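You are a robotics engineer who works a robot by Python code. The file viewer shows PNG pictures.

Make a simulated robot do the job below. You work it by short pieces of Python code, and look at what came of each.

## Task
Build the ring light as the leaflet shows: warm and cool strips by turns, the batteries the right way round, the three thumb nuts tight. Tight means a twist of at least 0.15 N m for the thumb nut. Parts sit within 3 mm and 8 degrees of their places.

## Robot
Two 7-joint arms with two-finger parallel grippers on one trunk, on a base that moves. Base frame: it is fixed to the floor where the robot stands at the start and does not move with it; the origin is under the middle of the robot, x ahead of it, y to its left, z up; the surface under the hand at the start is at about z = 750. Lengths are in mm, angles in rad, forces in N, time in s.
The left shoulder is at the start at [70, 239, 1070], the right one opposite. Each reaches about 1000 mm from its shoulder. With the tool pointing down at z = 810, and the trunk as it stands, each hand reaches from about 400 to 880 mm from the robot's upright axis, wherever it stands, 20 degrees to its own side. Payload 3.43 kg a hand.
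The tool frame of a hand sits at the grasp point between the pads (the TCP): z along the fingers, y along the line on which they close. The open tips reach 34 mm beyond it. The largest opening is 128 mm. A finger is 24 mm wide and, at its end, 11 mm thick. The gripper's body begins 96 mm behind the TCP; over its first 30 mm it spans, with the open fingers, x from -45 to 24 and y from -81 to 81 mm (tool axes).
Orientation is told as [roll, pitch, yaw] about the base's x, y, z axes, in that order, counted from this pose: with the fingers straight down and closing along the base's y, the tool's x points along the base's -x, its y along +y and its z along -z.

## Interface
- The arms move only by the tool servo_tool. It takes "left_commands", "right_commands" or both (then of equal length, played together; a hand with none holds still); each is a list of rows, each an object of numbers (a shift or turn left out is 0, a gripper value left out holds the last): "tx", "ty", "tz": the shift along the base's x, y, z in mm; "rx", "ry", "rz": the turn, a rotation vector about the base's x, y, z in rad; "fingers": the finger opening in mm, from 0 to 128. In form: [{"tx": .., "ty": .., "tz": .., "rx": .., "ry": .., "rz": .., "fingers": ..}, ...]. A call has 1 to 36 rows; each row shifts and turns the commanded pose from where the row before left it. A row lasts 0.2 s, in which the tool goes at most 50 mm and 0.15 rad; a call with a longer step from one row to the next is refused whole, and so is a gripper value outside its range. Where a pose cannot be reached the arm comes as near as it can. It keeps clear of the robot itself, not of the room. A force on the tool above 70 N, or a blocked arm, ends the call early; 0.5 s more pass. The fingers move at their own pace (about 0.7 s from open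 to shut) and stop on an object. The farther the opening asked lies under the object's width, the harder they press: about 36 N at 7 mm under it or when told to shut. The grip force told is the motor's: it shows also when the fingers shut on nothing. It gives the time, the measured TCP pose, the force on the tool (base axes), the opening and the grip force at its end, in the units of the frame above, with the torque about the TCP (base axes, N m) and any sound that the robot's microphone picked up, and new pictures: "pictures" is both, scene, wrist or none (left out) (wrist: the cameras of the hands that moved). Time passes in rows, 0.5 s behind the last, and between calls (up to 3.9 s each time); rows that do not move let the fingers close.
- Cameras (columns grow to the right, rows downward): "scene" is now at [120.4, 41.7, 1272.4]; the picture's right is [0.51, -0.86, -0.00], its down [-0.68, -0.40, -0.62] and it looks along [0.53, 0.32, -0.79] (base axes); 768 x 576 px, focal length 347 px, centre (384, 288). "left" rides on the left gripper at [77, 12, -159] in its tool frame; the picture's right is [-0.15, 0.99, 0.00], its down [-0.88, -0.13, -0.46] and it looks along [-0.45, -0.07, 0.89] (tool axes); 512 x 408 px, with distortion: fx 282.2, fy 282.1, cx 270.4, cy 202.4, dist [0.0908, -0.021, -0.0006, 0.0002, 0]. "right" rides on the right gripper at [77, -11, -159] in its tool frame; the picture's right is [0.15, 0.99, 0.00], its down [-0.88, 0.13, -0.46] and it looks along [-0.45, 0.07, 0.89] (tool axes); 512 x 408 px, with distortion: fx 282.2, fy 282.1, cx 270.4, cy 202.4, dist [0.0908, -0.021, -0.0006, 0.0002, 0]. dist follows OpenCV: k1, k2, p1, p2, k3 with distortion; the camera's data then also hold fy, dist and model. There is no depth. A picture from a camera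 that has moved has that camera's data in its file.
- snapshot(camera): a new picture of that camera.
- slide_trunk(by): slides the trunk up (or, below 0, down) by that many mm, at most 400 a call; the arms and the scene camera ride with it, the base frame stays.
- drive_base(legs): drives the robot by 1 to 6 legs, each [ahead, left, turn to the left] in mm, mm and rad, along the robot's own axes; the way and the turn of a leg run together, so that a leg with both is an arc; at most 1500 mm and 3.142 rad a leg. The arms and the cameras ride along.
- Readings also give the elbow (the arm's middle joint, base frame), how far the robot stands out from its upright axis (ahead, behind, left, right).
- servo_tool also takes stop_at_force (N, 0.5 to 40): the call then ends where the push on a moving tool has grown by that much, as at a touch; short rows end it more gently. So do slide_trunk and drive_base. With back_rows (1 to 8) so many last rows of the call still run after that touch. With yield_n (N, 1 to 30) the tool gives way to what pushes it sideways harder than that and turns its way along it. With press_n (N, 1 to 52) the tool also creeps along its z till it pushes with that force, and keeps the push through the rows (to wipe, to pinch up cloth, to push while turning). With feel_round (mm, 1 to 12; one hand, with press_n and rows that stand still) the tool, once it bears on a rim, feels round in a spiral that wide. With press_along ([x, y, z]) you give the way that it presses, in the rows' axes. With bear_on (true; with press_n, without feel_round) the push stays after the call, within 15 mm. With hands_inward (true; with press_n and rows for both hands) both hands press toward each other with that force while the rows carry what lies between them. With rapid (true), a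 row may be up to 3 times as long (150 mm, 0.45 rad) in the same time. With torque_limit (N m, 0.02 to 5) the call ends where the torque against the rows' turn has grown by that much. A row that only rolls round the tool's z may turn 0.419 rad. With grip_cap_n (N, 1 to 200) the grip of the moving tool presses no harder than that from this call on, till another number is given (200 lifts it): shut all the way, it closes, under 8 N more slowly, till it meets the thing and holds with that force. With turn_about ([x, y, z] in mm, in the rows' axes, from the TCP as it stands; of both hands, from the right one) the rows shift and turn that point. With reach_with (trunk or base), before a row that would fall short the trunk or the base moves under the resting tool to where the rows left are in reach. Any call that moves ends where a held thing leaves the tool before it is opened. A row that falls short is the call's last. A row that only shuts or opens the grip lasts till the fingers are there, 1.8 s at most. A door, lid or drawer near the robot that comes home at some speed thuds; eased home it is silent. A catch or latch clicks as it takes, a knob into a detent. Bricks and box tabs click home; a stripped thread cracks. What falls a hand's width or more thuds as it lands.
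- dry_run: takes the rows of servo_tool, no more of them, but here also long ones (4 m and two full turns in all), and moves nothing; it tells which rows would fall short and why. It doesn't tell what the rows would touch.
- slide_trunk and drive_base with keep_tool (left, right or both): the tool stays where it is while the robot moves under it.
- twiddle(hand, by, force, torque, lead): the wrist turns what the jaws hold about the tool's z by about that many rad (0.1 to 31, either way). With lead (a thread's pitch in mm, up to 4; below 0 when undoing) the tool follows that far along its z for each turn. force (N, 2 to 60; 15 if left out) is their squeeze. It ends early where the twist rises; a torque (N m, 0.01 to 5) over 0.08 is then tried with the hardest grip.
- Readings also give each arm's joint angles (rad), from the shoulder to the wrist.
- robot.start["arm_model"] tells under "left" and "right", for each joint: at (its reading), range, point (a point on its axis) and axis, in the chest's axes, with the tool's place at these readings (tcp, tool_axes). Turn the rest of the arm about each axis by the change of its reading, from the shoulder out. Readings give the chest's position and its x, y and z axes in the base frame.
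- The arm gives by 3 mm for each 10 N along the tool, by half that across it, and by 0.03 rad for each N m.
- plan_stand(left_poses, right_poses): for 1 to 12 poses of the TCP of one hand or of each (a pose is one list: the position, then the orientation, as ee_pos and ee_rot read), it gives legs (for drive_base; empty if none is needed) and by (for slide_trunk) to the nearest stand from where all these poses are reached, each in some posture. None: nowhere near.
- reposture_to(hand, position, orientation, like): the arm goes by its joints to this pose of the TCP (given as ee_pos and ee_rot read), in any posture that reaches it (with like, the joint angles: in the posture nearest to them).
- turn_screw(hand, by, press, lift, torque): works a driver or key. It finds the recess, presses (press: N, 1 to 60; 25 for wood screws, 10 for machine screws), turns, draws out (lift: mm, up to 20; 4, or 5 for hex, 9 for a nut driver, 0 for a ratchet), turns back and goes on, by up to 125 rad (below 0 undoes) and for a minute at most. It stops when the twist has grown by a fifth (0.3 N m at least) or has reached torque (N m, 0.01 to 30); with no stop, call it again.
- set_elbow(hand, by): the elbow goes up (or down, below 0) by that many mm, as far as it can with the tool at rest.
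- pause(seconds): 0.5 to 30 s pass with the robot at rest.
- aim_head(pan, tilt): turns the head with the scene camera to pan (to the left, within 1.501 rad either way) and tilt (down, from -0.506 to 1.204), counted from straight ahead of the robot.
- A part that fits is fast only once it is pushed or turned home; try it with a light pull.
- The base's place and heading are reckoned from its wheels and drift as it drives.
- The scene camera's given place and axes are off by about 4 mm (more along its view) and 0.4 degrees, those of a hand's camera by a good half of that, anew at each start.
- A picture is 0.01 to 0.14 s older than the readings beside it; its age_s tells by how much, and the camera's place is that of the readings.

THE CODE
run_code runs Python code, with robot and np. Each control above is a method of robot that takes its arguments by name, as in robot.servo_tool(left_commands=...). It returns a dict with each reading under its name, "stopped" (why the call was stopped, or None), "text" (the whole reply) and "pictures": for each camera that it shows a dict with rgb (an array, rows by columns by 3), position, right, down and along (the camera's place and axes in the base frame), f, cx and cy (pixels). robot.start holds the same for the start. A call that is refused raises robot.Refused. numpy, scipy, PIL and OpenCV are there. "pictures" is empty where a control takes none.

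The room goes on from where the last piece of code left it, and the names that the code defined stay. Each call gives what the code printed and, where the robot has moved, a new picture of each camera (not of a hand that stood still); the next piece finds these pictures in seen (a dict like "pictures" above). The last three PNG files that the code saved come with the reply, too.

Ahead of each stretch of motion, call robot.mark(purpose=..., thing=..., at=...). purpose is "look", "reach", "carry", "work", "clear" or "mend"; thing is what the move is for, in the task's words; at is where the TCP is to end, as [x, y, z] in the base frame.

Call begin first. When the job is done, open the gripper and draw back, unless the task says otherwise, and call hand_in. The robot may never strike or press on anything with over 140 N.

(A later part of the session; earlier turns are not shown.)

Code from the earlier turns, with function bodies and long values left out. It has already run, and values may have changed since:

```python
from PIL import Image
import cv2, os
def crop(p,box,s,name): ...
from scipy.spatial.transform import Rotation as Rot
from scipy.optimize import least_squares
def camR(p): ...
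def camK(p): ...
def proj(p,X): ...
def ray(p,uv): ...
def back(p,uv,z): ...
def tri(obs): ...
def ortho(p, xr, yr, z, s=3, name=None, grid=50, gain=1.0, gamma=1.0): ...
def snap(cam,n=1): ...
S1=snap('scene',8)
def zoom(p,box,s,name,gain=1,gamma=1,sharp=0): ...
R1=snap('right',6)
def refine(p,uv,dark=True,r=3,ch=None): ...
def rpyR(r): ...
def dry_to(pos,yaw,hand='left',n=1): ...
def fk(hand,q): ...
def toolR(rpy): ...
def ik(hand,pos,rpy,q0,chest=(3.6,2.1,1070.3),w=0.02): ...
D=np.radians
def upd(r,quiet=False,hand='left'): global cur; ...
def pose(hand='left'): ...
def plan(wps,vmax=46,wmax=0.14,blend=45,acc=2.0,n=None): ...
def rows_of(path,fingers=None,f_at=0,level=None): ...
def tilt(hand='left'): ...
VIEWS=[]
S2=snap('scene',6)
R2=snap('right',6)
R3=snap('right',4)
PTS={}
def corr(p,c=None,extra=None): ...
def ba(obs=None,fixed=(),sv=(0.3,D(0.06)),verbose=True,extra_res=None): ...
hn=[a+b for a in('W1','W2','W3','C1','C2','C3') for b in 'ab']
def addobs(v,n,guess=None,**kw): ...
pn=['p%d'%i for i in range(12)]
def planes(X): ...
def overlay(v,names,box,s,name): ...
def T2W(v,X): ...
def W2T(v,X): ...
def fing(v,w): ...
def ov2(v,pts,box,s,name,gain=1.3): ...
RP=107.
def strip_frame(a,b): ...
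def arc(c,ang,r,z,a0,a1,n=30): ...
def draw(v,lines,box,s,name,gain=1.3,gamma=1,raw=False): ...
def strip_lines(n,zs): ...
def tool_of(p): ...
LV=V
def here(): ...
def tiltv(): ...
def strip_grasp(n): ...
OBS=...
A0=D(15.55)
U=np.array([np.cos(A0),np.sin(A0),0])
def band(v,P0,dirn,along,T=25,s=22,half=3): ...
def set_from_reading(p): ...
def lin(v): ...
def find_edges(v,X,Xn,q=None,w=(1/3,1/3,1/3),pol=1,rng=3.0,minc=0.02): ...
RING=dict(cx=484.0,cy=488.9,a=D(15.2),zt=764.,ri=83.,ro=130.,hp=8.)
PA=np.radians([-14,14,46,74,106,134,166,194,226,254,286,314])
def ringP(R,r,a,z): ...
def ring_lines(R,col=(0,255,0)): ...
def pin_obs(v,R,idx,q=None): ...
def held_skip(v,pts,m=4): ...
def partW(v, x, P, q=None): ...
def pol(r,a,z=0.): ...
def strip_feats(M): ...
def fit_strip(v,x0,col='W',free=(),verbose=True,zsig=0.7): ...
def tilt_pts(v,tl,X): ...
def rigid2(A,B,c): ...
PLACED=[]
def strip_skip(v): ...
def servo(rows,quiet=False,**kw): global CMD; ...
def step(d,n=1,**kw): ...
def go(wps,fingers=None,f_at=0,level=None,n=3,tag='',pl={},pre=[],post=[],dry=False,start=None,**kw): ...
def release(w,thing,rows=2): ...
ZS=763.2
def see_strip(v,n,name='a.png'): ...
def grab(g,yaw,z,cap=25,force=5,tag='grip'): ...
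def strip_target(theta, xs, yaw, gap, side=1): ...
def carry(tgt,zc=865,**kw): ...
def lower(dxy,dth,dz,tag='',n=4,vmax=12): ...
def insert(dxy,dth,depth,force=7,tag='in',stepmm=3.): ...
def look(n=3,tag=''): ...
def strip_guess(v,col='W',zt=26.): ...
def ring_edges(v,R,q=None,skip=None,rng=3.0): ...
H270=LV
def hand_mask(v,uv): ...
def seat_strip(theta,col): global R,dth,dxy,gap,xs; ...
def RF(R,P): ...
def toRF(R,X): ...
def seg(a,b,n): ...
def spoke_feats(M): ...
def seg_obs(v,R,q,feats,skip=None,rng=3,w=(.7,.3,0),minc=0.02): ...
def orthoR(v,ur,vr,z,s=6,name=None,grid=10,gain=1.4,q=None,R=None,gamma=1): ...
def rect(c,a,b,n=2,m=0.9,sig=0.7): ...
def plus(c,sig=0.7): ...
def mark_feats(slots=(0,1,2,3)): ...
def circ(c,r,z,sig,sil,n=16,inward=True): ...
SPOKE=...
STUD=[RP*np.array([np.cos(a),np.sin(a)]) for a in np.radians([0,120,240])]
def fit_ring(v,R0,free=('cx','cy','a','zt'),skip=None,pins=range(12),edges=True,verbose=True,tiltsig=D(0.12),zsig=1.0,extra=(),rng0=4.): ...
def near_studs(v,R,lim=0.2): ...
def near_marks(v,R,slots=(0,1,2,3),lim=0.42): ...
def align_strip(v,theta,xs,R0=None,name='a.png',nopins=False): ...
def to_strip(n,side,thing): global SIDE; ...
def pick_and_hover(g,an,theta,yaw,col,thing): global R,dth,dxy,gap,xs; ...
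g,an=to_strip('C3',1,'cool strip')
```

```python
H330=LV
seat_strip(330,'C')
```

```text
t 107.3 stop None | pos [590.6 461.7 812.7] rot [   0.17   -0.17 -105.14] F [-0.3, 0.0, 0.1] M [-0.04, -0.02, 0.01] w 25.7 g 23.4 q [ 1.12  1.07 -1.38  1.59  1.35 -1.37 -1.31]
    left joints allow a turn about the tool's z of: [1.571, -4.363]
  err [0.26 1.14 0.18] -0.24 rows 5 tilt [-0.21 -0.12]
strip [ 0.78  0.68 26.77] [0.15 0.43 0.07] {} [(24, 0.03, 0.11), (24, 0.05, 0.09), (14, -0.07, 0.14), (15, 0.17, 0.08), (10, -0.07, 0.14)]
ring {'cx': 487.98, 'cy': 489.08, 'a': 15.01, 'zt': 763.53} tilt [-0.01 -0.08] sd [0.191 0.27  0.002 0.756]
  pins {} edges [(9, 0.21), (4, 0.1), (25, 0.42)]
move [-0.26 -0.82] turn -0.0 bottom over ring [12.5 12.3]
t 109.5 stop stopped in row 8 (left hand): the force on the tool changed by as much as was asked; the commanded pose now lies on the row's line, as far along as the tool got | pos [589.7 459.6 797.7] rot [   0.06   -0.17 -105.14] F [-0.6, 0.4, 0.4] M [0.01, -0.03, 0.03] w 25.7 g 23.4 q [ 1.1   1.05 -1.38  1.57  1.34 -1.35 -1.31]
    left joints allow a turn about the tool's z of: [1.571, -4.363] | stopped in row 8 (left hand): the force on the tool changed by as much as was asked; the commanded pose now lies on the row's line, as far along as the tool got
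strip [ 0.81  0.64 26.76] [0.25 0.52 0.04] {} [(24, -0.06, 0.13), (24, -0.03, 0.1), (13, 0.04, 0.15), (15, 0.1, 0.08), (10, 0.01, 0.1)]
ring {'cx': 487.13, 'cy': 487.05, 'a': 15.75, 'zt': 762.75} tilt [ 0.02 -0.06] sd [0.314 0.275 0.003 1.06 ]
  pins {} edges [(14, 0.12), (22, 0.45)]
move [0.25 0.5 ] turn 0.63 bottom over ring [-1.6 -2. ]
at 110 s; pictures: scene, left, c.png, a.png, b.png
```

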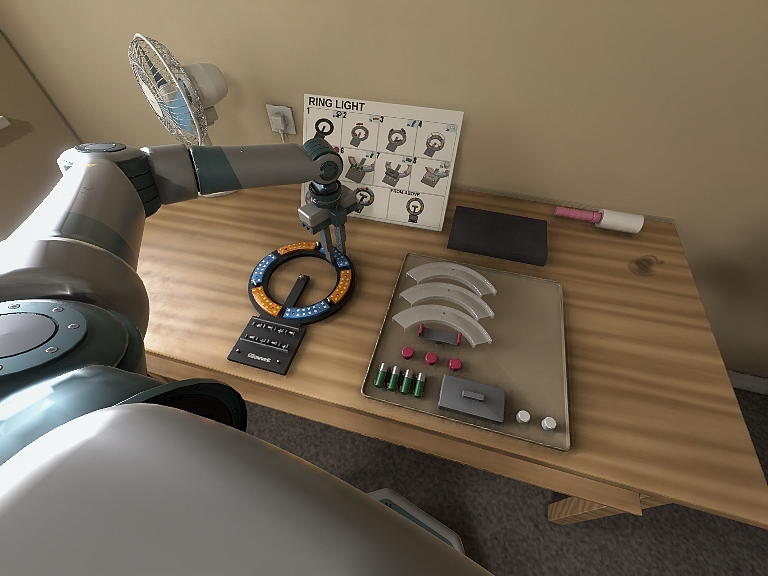

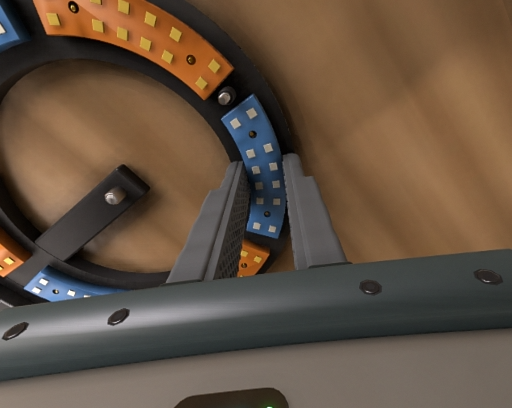

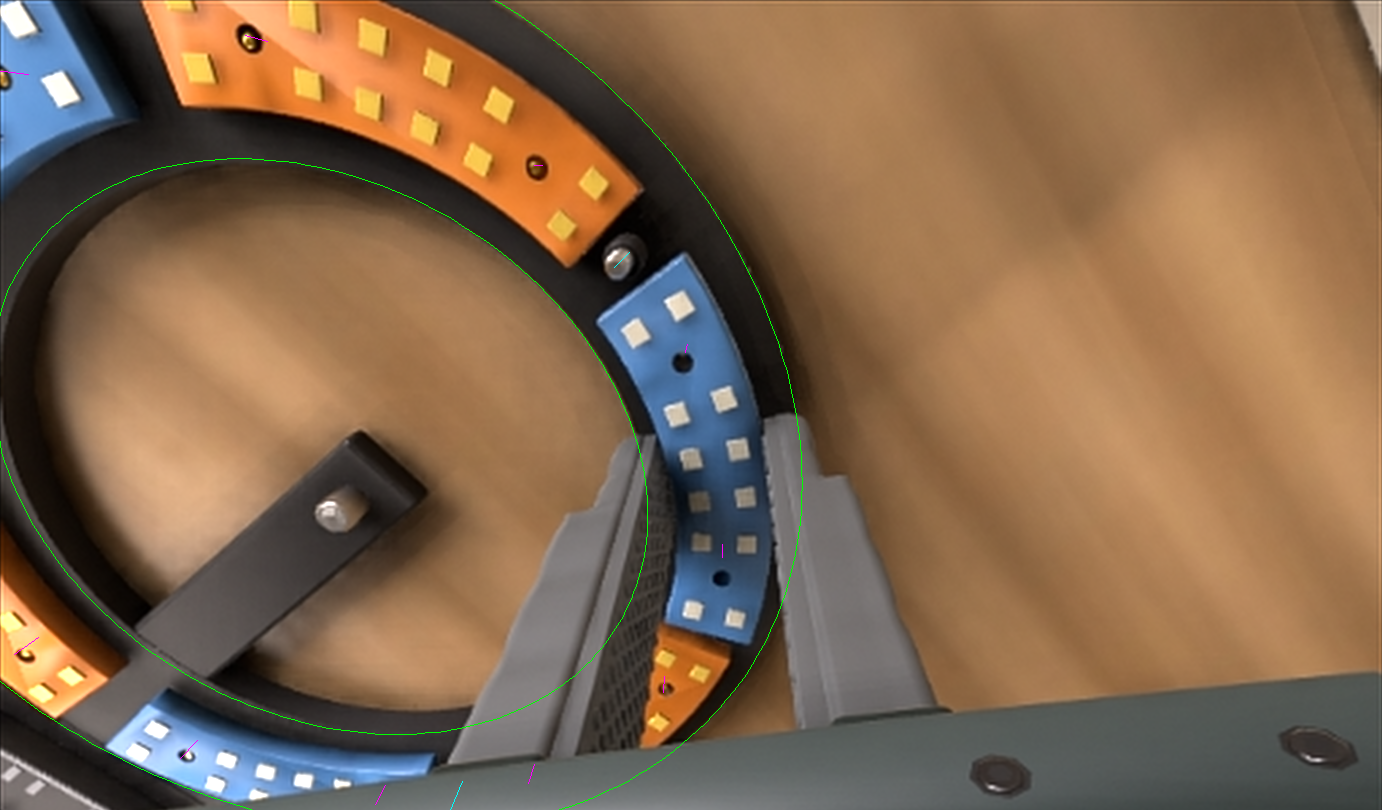

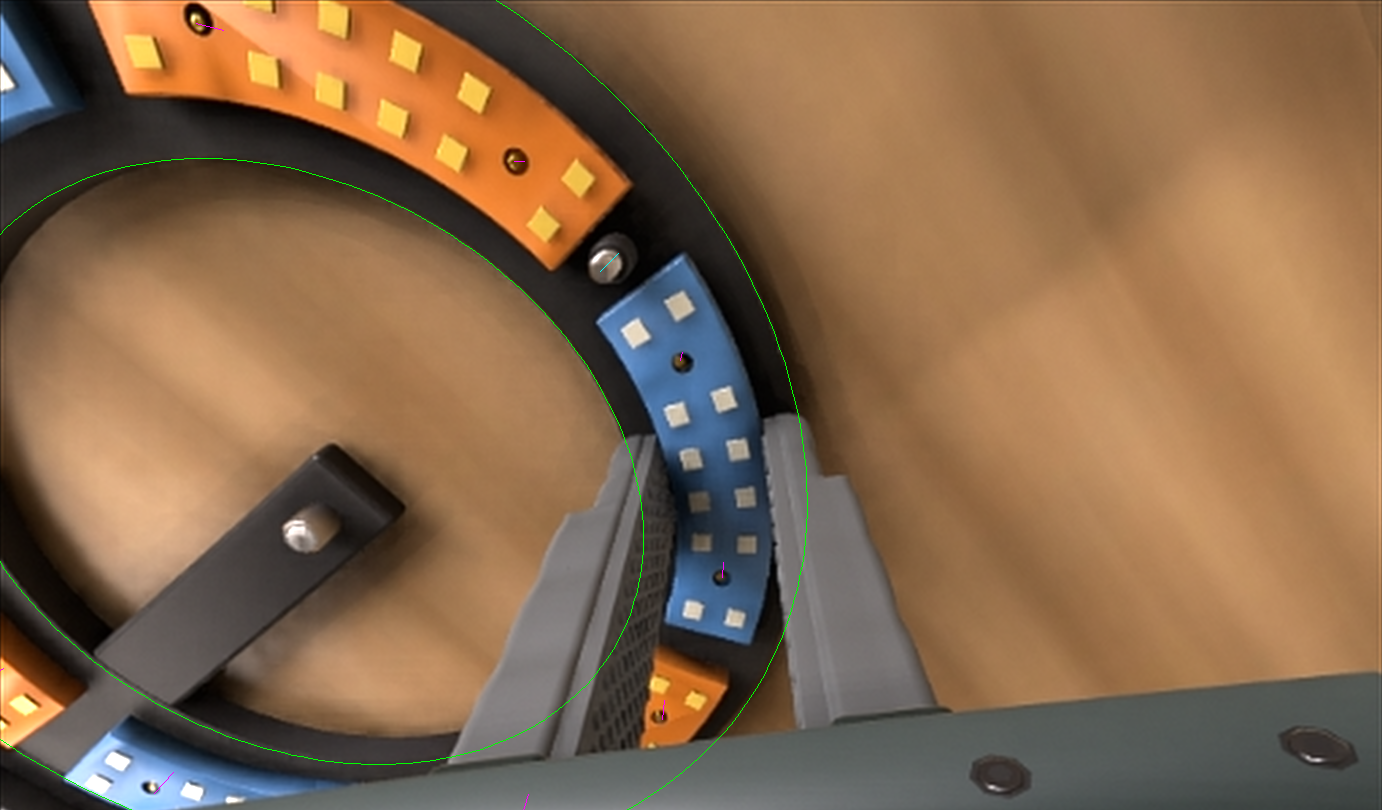

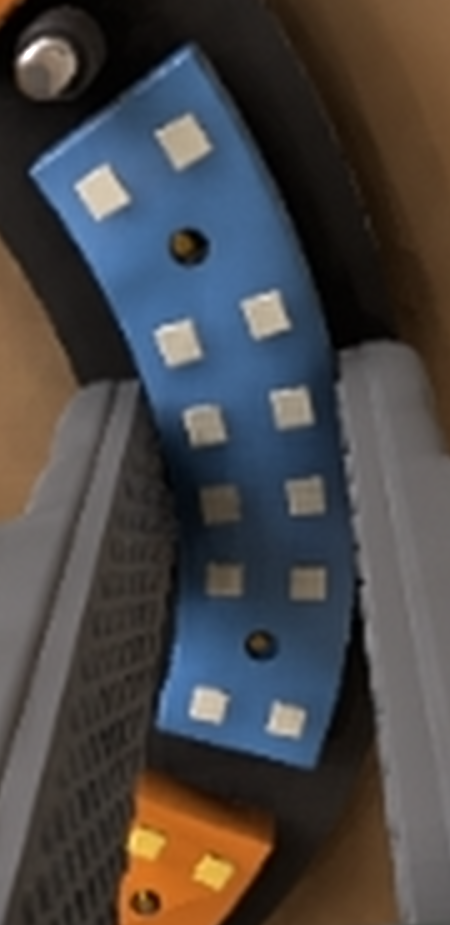

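```python
PLACED.append(330)
TRUE={}
for n in hn[2:]: TRUE[n]=np.r_[PTS[n][:2],ZS]
for k in 'ab':
    TRUE['C2'+k][0]-=1.2; TRUE['C1'+k][0]-=0.7; TRUE['C3'+k][0]-=0.3
for i,n in enumerate(pn): TRUE[n]=ringP(RING,RP,PA[i],RING['zt']+7.5)
def anchor(v):
    ob=[(TRUE[o[1]],o[2]) for o in OBS if o[0] is v and o[1] in TRUE]
    X=np.array([o[0] for o in ob]);u=np.array([o[1] for o in ob]); sg=np.r_[3,3,3,[D(.2)]*3]
    s=least_squares(lambda x:np.r_[x,((proj(corr(v,extra=x*sg),X)-u)/.3).ravel()],np.zeros(6),loss='soft_l1')
    v['q']=corr(v,extra=s.x*sg); print(len(ob),s.x.round(1),(np.sqrt((s.fun[6:]**2).mean())*.3).round(2)); return v['q']
for v in(S1,S2,R1,R2,R3): anchor(v)
def triq(obs): return tri([(v['q'],u) for v,u in obs])
dh={}
for n,gR,gS_ in(('D1',(703,186),(718,191)),('D2',(635,167),(652,173)),('D3',(567,148),(585,155))):
    u1=refine(R1,proj(R1,[*gR,755]),r=4);u2=refine(S1,proj(S1,[*gS_,755]),r=2)
    X,e=triq([(R1,u1),(S1,u2)]); u3=refine(R2,proj(R2['q'],X),r=3);u4=refine(S2,proj(S2['q'],X),r=2)
    X,e=triq([(R1,u1),(S1,u2),(R2,u3),(S2,u4)]); print(n,X.round(1),e); dh[n]=X
ZD=np.mean([dh[n][2] for n in dh])
ortho(R1['q'],(440,760),(0,320),ZD,3.6,'a.png',grid=20,gain=1.2)
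zoom(H270,(0,70,160,300),5,'b.png');zoom(S1,(385,205,525,315),9,'c.png')
```

```text
22 [ 0.4  0.8  1.   1.2  0.5 -0. ] 0.22
22 [ 0.1  0.3  0.9  0.5  0.6 -0.2] 0.3
10 [-0.5  0.5  0.2 -0.3  0.2  0.1] 0.18
13 [ 0.8  0.5  0.2 -0.5 -2.  -0. ] 0.2
7 [-0.2  0.5 -0.2 -0.3 -0.4  0.7] 0.11
D1 [697.6 181.1 769.2] [array([-1. , -0.3]), array([-0.7, -0.6]), array([-0.2, -0.1]), array([-0.1,  0. ])]
D2 [631.5 163.3 770.6] [array([-0.4,  0.1]), array([-0.1, -0.1]), array([ 0.2, -0.1]), array([0., 0.])]
D3 [565.8 145.  770.9] [array([-0.5,  0.2]), array([-0.1, -0.2]), array([ 0.1, -0.2]), array([-0.1,  0. ])]
at 110 s; pictures: a.png, b.png, c.png
```

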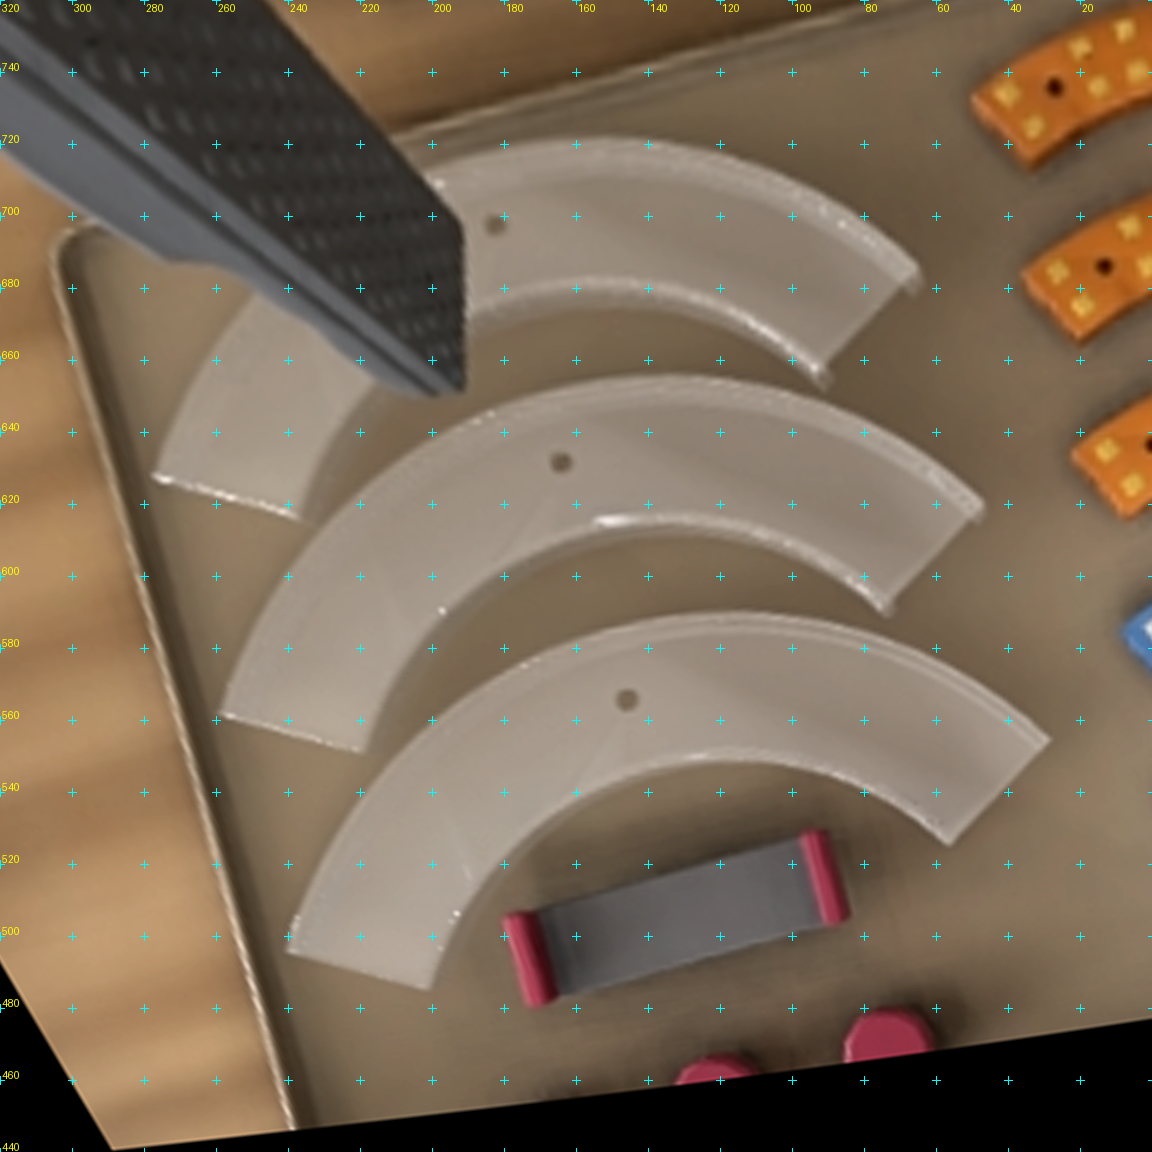

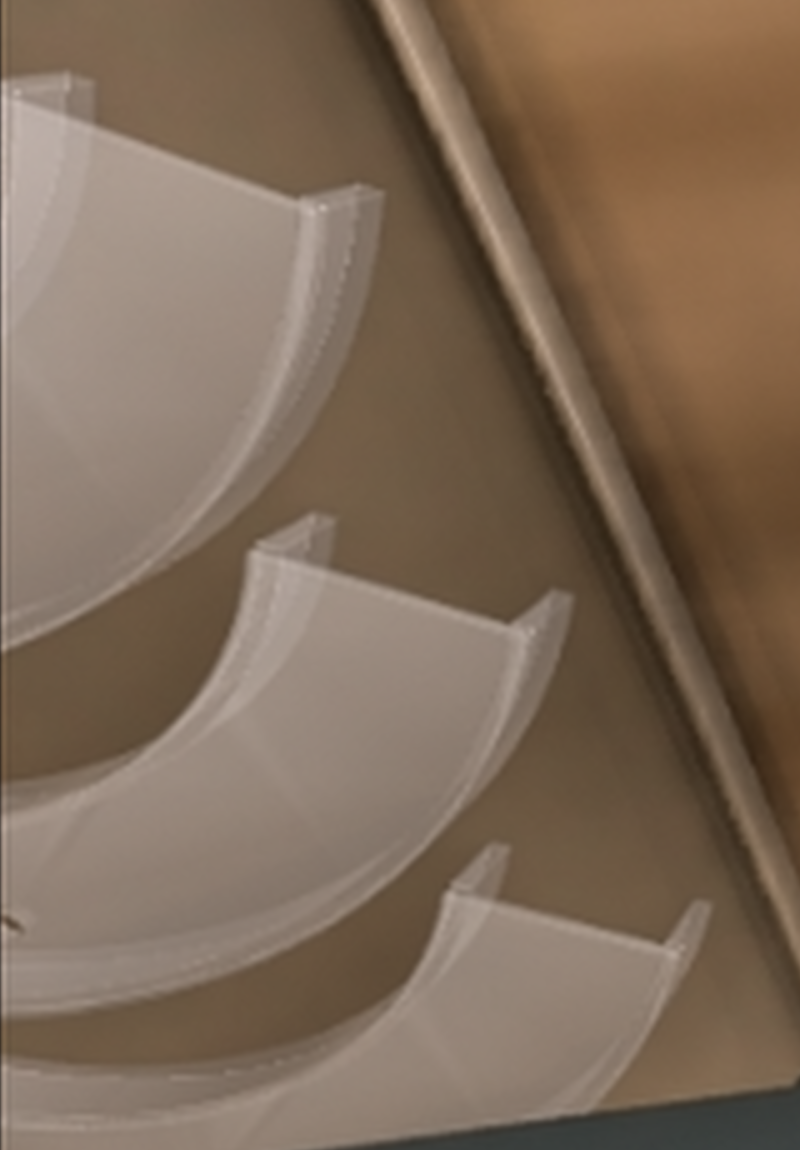

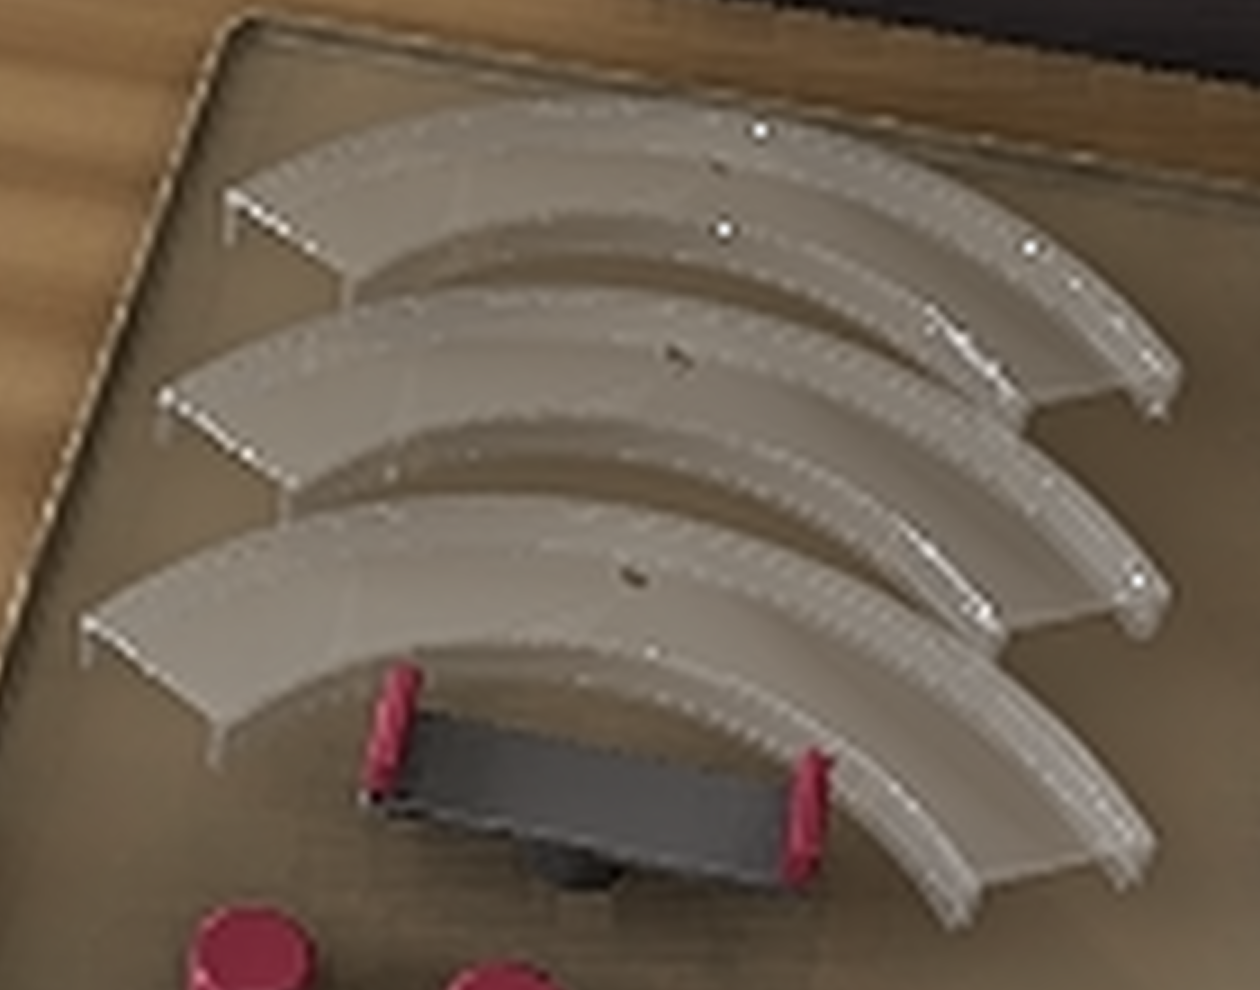

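```python
DH={'D1':np.array([697.3,182.3]),'D2':np.array([631.5,163.8]),'D3':np.array([565.8,145.4])}
ZD=770.3
release(38,'cool strip')
SIDE=1; h=here(); g=DH['D3']-0.4*U[:2]; y=A0-np.pi/2
robot.mark(purpose='reach',thing='diffuser',at=[g[0],g[1],793])
go([[h[0],h[1],865,h[3]],[*g,865,y],[*g,820,y]],fingers=54,f_at=3,tag='preD3',pl=dict(acc=2.5),post=[dict(tz=0)],n=5)
PD3=LV
def dif_lines(c,an,z,col=(0,255,0),ri=87,ro=127,ae=59):
    cc=c-RP*np.array([np.cos(an),np.sin(an)]);o=arc(cc,an,ro,z,-ae,ae);i=arc(cc,an,ri,z,ae,-ae)
    return [(np.r_[o,i,o[:1]],col),(arc(c,0,3.4,z,0,360),col)]
draw(LV,dif_lines(DH['D3'],A0,ZD)+dif_lines(DH['D2'],A0,ZD),(0,0,512,300),2.7,'a.png',gain=1.2)
```

```text
t 113.7 stop None | pos [564.4 146.4 821.8] rot [  0.11  -0.34 -74.37] F [0.9, -0.5, -0.6] M [0.01, 0.01, 0.01] w 54.6 g 0.1 q [ 1.12  0.59 -1.39  1.83  1.19 -1.58 -0.1 ]
    left joints allow a turn about the tool's z of: [2.967, -3.316]
  err [-1.01  1.11  1.8 ] 0.08 rows 13 tilt [-0.3 -0.2]
at 114 s; pictures: scene, left, a.png
```

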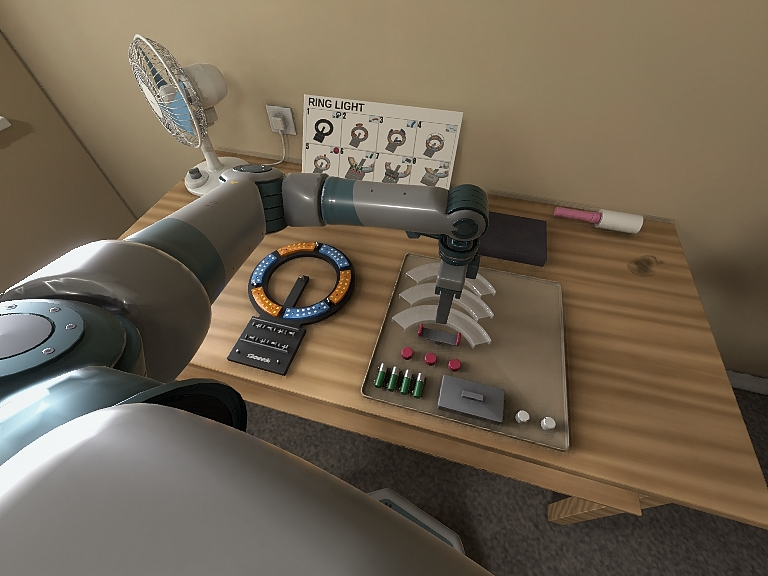

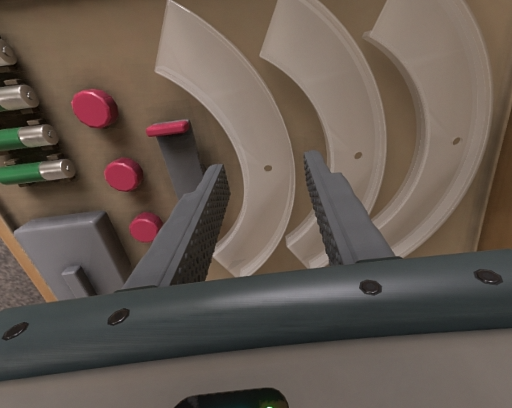

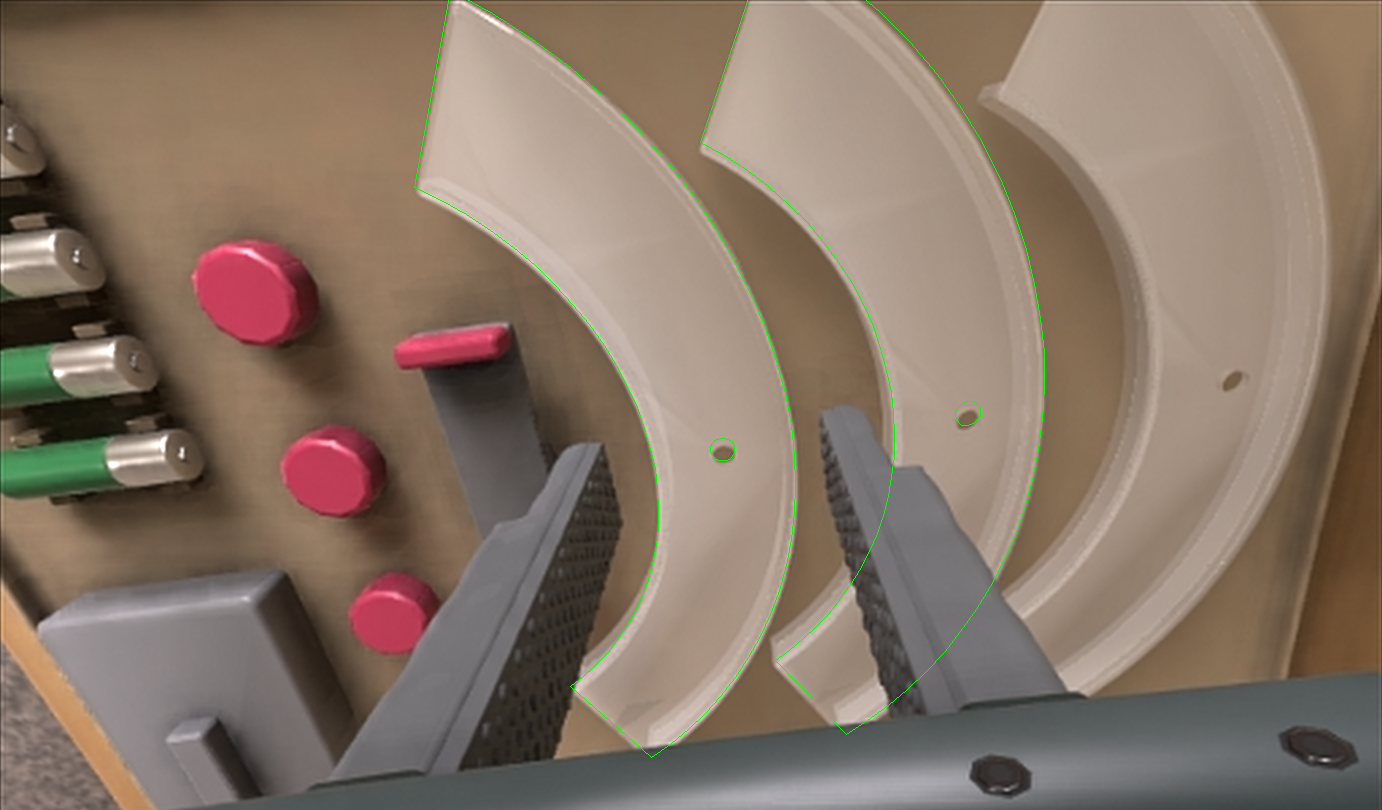

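```python
DM=dict(ri=87.,ro=127.,ae=D(59.),H=17.,hz=-1.3)
def dif_feats(M):
    aa=np.radians(np.arange(-55,56,2.5)); F=[]
    F.append((pol(M['ro'],aa),pol(M['ro']+1,aa)));F.append((pol(M['ri'],aa),pol(M['ri']-1,aa)))
    rr=np.linspace(93,121,10)
    for s in(1,-1): F.append((pol(rr,s*M['ae']+0*rr),pol(rr,s*(M['ae']+0.01)+0*rr)))
    return F
def fit_dif(v,x0,free=(),zsig=1.0,verbose=True,pol_=-1,use_bottom=True,rng0=4.,hole=True,minc=0.008,only=None):
    q=corr(v); x=np.array(x0,float); M=dict(DM)
    for it in range(4):
        ob=[]
        for k,(P,Pn) in enumerate(dif_feats(M)):
            X=partW(v,x,P);Xn=partW(v,x,Pn); fac=((q['position']-X)*(Xn-X)).sum(1)/np.linalg.norm(X-Xn,axis=1)
            low=(fac>0)&(k<2); dz=np.c_[0*low,0*low,-1.*low]
            u,n,ok=find_edges(v,partW(v,x,P+dz*M['H']),partW(v,x,Pn+dz*M['H']),q,w=(0,.2,.8),pol=pol_,rng=rng0 if it<2 else 1.6,minc=minc)
            ok&=~hand_mask(v,u)
            if k>=2: ok&=fac<25
            if not use_bottom: ok&=~low
            if only is not None: ok&=only(k,P)
            ob.append((u,n,ok,dz))
        uh=refine(v,refine(v,proj(q,partW(v,x,[0,0,M['hz']])),r=8,ch=[0,.2,.8]),r=7,ch=[0,.2,.8])
        def f(y,split=False):
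            m=dict(M);m.update(zip(free,y[6:]));res=[[(y[2]-x0[2])/zsig,y[4]/D(0.5),y[5]/D(0.5)]];ee=[]
            for (P,Pn),(u,n,ok,dz) in zip(dif_feats(m),ob):
                e=((proj(q,partW(v,y[:6],P+dz*m['H']))-u)*n).sum(1)[ok];ee.append(e);res.append(e/0.7)
            if hole: e=proj(q,partW(v,y[:6],[0,0,m['hz']]))-uh; ee.append(e);res.append(e/0.15)
            return ee if split else np.concatenate(res)
        s=least_squares(f,np.r_[x,[M[k] for k in free]],loss='soft_l1',x_scale='jac');x=s.x[:6];M.update(zip(free,s.x[6:]))
    if verbose:
        ee=f(s.x,True); print('dif',x[:3].round(2),np.degrees(x[3:]).round(2),{k:round(float(M[k]),3) for k in free},[(len(e),float(np.median(e).round(2)),float(np.median(np.abs(e)).round(2))) for e in ee[:4] if len(e)],'hole',ee[-1].round(2) if hole else '')
    return x
def dif_draw(v,x,name,extra=[],box=(0,0,512,300),s=2.7):
    L=[(partW(v,x,P),(0,255,0)) for P,_ in dif_feats(DM)]+[(partW(v,x,arc([0,0],0,3.4,0,0,360)),(0,255,0))]
    draw(v,L+extra,box,s,name,gain=1.2)
def dif_x0(v,c,z=771.5):
    t=W2T(v,[c[0],c[1],z]); return np.r_[t,0,0,0]
xd=fit_dif(PD3,dif_x0(PD3,DH['D3']),free=('ri','ro','ae','H'),zsig=2)
print(partW(PD3,xd,[0,0,0]))
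zoom(PD3,(250,150,290,185),14,'b.png')
```

```text
dif [-2.77  1.06 51.19] [-0.42  0.55 -0.25] {'ri': 86.873, 'ro': 127.288, 'ae': 1.035, 'H': 2.249} [(43, -0.01, 0.09), (44, 0.04, 0.1), (10, -0.06, 0.06), (7, 0.17, 0.17)] hole [ 0.02 -0.07]
[566.34922377 143.75014759 770.62564769]
at 114 s; pictures: b.png
```

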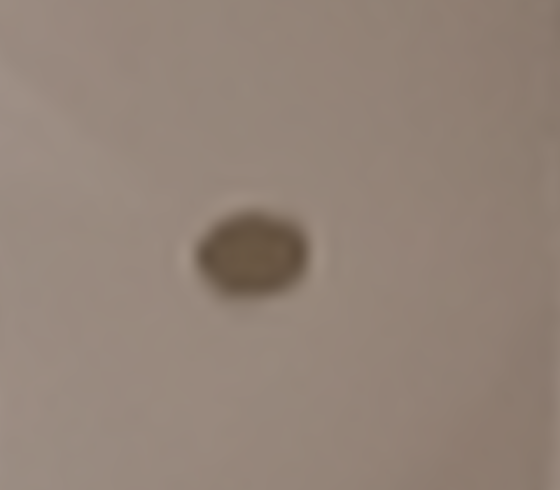

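```python
DM.update(ri=86.9,ro=127.3,ae=1.035,H=2.3)
def part_yaw(v,x):
    a=partW(v,x,[10,0,0])-partW(v,x,[0,0,0]); return np.arctan2(a[1],a[0])
def dif_target(theta,xd,yaw,gap,side):
    P=ringP(RING,RP,D(theta),RING['zt']); an=RING['a']+D(theta)
    y=an-side*np.pi/2-xd[3]; y+=2*np.pi*round((yaw-y)/(2*np.pi)); off=toolR([0,0,y])@xd[:3]
    return np.r_[P[:2]-off[:2],RING['zt']+gap+16.5+xd[2],y]
def pick_dif(xd0,theta,yaw):
    global xd
    c=partW(LV,xd0,[0,0,0]); an=part_yaw(LV,xd0); g=c[:2]-0.3*np.array([np.cos(an),np.sin(an)])
    if not grab(g,an-SIDE*np.pi/2,c[2]+ZGD,cap=22): return
    xd=fit_dif(LV,[0,0.3*SIDE,ZGD,0,0,0],zsig=1.5); dif_draw(LV,xd,'b.png')
    t=dif_target(theta,xd,D(yaw),24,SIDE); print(t)
    robot.mark(purpose='carry',thing='diffuser',at=[t[0],t[1],t[2]-24])
    carry(t,zc=870,tag='dhov%d'%theta,n=5,pl=dict(acc=2.5),post=[dict(tz=0)])
ZGD=22.
xd=fit_dif(PD3,xd,zsig=2)
pick_dif(xd,0,-75)
xd=fit_dif(LV,xd,zsig=1.5); dif_draw(LV,xd,'a.png',ring_lines(RING,(255,255,0)))
```

```text
dif [-2.75  1.05 51.15] [-0.42  0.57 -0.19] {} [(43, -0.0, 0.09), (44, 0.0, 0.1), (10, -0.09, 0.1), (7, 0.17, 0.17)] hole [-0.01 -0.07]
t 115.3 stop None | pos [566.9 143.1 791.9] rot [  0.    -0.11 -74.77] F [-0.8, -0.7, -0.5] M [0.0, -0.02, 0.0] w 54.6 g 0.0 q [ 1.09  0.57 -1.41  1.78  1.15 -1.55 -0.13]
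    left joints allow a turn about the tool's z of: [2.967, -3.491]
t 116.1 stop None | pos [565.8 143.4 793.6] rot [ -0.06  -0.06 -74.89] F [-0.9, 1.4, 1.3] M [0.0, 0.0, 0.04] w 42.3 g 19.7 q [ 1.09  0.57 -1.41  1.78  1.15 -1.55 -0.13]
    left joints allow a turn about the tool's z of: [2.967, -3.491]
dif [ 0.49  0.54 22.8 ] [0.15 0.27 0.08] {} [(28, 0.08, 0.09), (25, 0.1, 0.1), (8, -0.03, 0.05)] hole [-0.08 -0.01]
[589.05497721 515.95523891 825.50384882  -1.3041339 ]
t 120.2 stop None | pos [590.7 514.7 823.5] rot [  0.06  -0.11 -74.37] F [-0.1, 0.3, -0.2] M [-0.03, 0.01, 0.0] w 41.9 g 19.4 q [ 1.11  1.11 -1.32  1.5   1.38 -1.39 -0.92]
    left joints allow a turn about the tool's z of: [2.094, -3.84]
  err [ 1.65 -1.26 -2.  ] 0.35 rows 14 tilt [-0.09 -0.09]
dif [ 0.53  0.76 22.82] [0.09 0.61 0.43] {} [(30, 0.14, 0.3), (26, -0.1, 0.2), (8, 0.05, 0.1)] hole [-0.2   0.03]
at 120 s; pictures: scene, left, b.png, a.png
```

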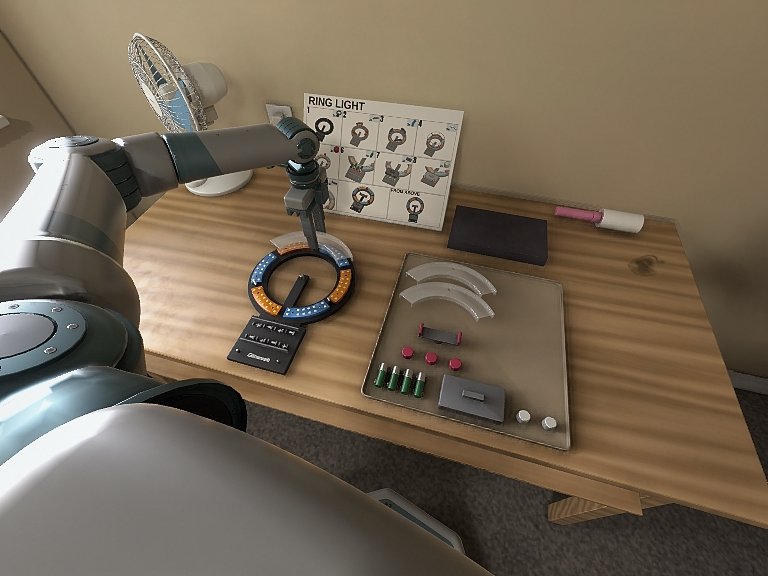

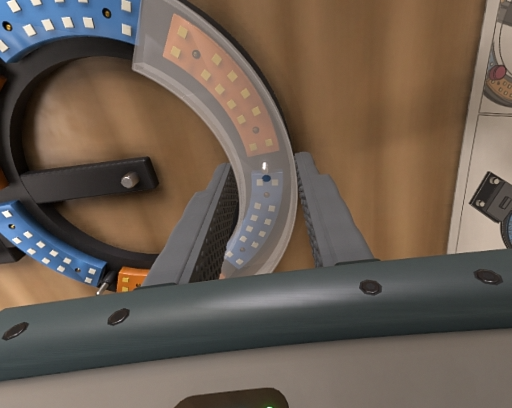

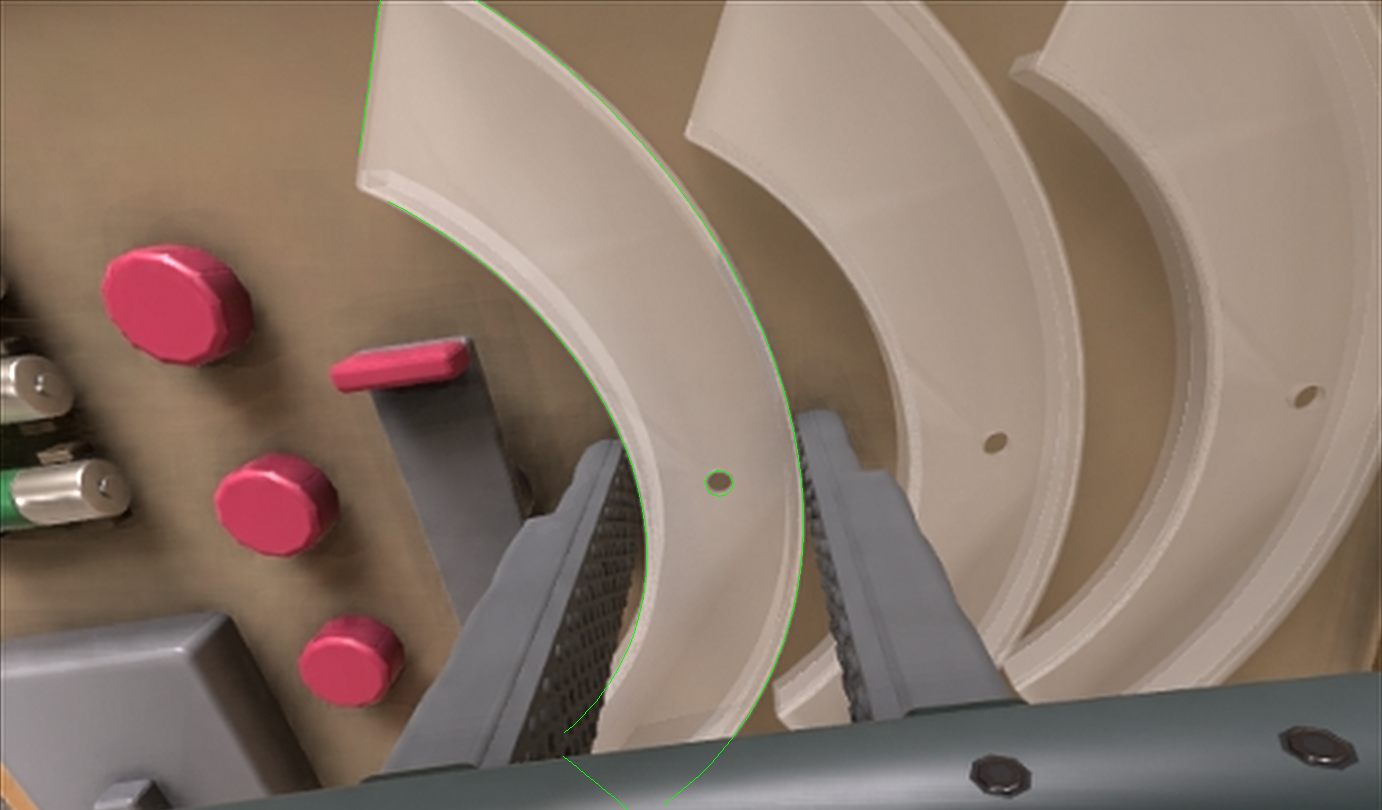

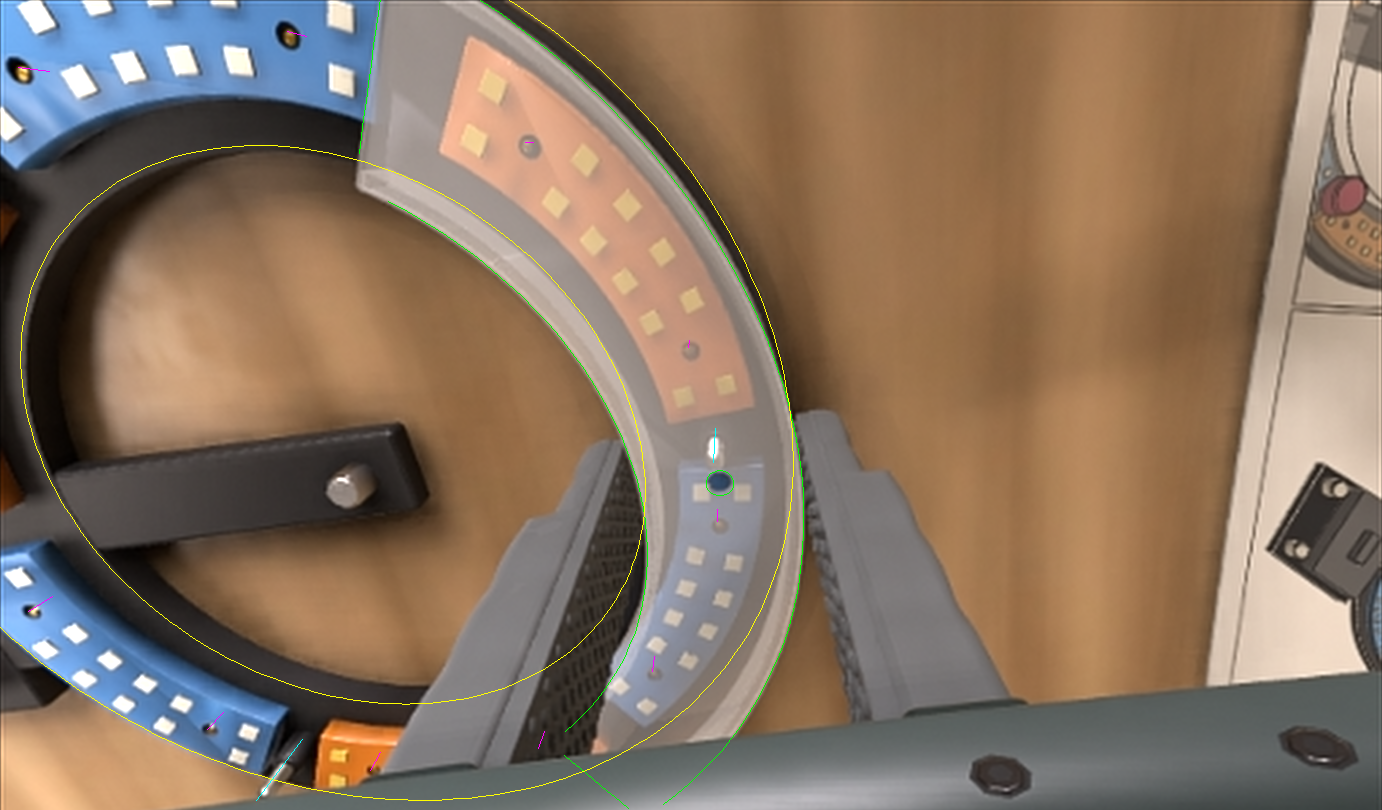

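```python
def fit_ring(v,R0,free=('cx','cy','a','zt'),skip=None,pins=(),edges=True,verbose=True,tiltsig=D(0.12),zsig=1.0,extra=(),rng0=4.,asig=D(0.2)):
    R=dict(R0); tl=np.zeros(2); q0=corr(v)
    def cam(tl):
        Rm=Rot.from_rotvec([tl[0],tl[1],0]).as_matrix(); q=dict(q0)
        q['position']=v['tcp']+Rm@(q0['position']-v['tcp']); q['right'],q['down'],q['along']=camR(q0)@Rm.T; return q
    for it in range(4):
        q=cam(tl)
        eo=ring_edges(v,R,q,skip,rng=rng0+1 if it==0 else 2.5) if edges else []
        xo=[]
        for F in extra:
            P,N,sig,sil=F[:4]; o=F[4] if len(F)>4 else {}
            X=RF(R,P);Xn=RF(R,P+N); uu=proj(q,X)
            if not((uu[:,0]>5)&(uu[:,0]<506)&(uu[:,1]>5)&(uu[:,1]<300)).any(): continue
            u,n,ok=find_edges(v,X,Xn,q,w=o.get('w',(.7,.3,0)),rng=rng0 if it==0 else (2.5 if it==1 else 1.6),minc=o.get('minc',0.02))
            if sil: ok&=(((q['position']-X)*(Xn-X)).sum(1)*(1 if sil is True else -1)<-3)
            if not ok.any(): continue
            ok&=~hand_mask(v,u)
            if skip is not None and not o.get('noskip'): ok&=~skip(u)
            if o.get('skip') is not None: ok&=~o['skip'](u)
            if ok.sum()>=o.get('need',1): xo.append((P[ok],u[ok],n[ok],np.full(ok.sum(),sig)))
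        ng=len(xo)
        if xo: xo=[np.concatenate([o[k] for o in xo]) for k in range(4)]
        def f(x,split=False):
            r=dict(R);r.update(zip(free,x[2:]));q=cam(x[:2]);res=[x[:2]/tiltsig,[(r['a']-RING['a'])/asig,(r['cx']-RING['cx'])/5,(r['cy']-RING['cy'])/5]];ee=[]
            if zsig: res.append([(r['zt']-RING['zt'])/zsig])
            for key,aa,u,n in eo:
                if len(aa)==0: continue
                e=((proj(q,ringP(r,r[key],aa,r['zt']))-u)*n).sum(1); ee.append(e); res.append(e/0.6)
            if len(xo):
                e=((proj(q,RF(r,xo[0]))-xo[1])*xo[2]).sum(1); ee.append(e); res.append(e/xo[3])
            return ee if split else np.concatenate(res)
        s=least_squares(f,np.r_[tl,[R[k] for k in free]],loss='soft_l1',x_scale='jac')
        tl=s.x[:2];R.update(zip(free,s.x[2:]))
    ee=f(s.x,True); cov=np.linalg.pinv(s.jac.T@s.jac); R['sd']=np.sqrt(np.diag(cov))[2:]
    if verbose:
        print('ring',{k:round(float(np.degrees(R[k]) if k=='a' else R[k]),2) for k in free},'tilt',np.degrees(tl).round(2),'sd',R['sd'].round(3),'groups',ng,'edges',[(len(e),float(np.median(np.abs(e)).round(2))) for e in ee])
    v['R'],v['q'],v['tl']=R,cam(tl),tl
    return R,cam(tl),tl
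HOLE={i:RP*np.array([np.cos(PA[i]),np.sin(PA[i])]) for i in range(12)}
def hole_feats(sig=1.3):
    F=[]
    for i,c in HOLE.items():
        warm=((i+1)//2)%2==1
        F.append(circ(c,2.55,8.9,sig,False,inward=False)+(dict(w=(.9,.1,0) if warm else (0,.2,.8),noskip=True,need=11,minc=0.008),))
    return F
DPLACED=[]
def band_skip(polys):
    polys=[p.astype(np.float32) for p in polys]
    return lambda uv:np.array([any(cv2.pointPolygonTest(p,(float(a),float(b)),True)>-2.5 for p in polys) for a,b in uv])
def dif_skip(v,xd=None):
    q=corr(v);polys=[]
    def add(f):
        for a0 in range(-60,60,15):
            aa=np.radians([a0,a0+7.5,a0+15]); u=proj(q,np.vstack([f(r,aa,z) for r in(86,128) for z in(0,-17)]))
            if (u>-900).all(): polys.append(cv2.convexHull(u.astype(np.float32)))
    if xd is not None: add(lambda r,aa,z:partW(v,xd,pol(r,aa,z)))
    for th in DPLACED: add(lambda r,aa,z:ringP(RING,r,aa+D(th),RING['zt']+17+z))
    for th in PLACED:
        u=proj(q,np.vstack([ringP(RING,r,D(th)+np.radians(np.linspace(-26,26,7)),RING['zt']+z) for r in(95,119) for z in(0,9)]))
        if (u>-900).all(): polys.append(cv2.convexHull(u.astype(np.float32)))
    return band_skip(polys)
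def align_dif(v,theta,xd,R0=None,name='a.png'):
    R0=R0 or RING
    R,q,tl=fit_ring(v,R0,skip=dif_skip(v,xd),extra=SPOKE+hole_feats()+near_marks(v,R0))
    A=tilt_pts(v,tl,partW(v,xd,[[0,0,-2.5],[10,0,-2.5]])); B=ringP(R,RP,D(theta),R['zt'])
    dth=(R['a']+D(theta)-np.arctan2(*(A[1]-A[0])[1::-1])+np.pi)%(2*np.pi)-np.pi
    dxy=(B-A[0])[:2]; gap=A[0][2]-14-B[2]
    ends=tilt_pts(v,tl,partW(v,xd,pol(RP,[D(59),D(-59)],-16.5)))[:,2]-B[2]
    print('move',dxy.round(2),'turn',np.degrees(dth).round(2),'bottom over ring',gap.round(1),'ends',ends.round(1))
    if name:
        L=ring_lines(R)+[(tilt_pts(v,tl,partW(v,xd,P)),(255,255,0)) for P,_ in dif_feats(DM)]
        draw(q,L,(0,0,512,300),2.7,name,raw=True,gain=1.2)
        draw(q,[(RF(R,circ(STUD[theta//120],2.,26,0,0,30)[0]),(0,255,255)),(tilt_pts(v,tl,partW(v,xd,arc([0,0],0,3.3,0,0,360))),(255,255,0))],(245,150,290,195),14,'b.png',raw=True,gain=1.1)
    return dxy,dth,gap,R
xd=fit_dif(VIEWS[-2],xd,zsig=1.5)
dxy,dth,gap,R=align_dif(LV,0,xd)
```

```text
dif [ 0.49  0.54 22.82] [0.14 0.27 0.12] {} [(29, 0.1, 0.1), (25, 0.1, 0.1), (8, -0.01, 0.05)] hole [-0.07 -0.01]
ring {'cx': 487.02, 'cy': 487.23, 'a': 15.38, 'zt': 762.32} tilt [-0.13  0.05] sd [0.204 0.207 0.001 0.39 ] groups 8 edges [(2, 0.55), (114, 0.29)]
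move [-0.91  0.38] turn -0.39 bottom over ring 21.9 ends [22.1 21.9]
at 120 s; pictures: a.png, b.png
```

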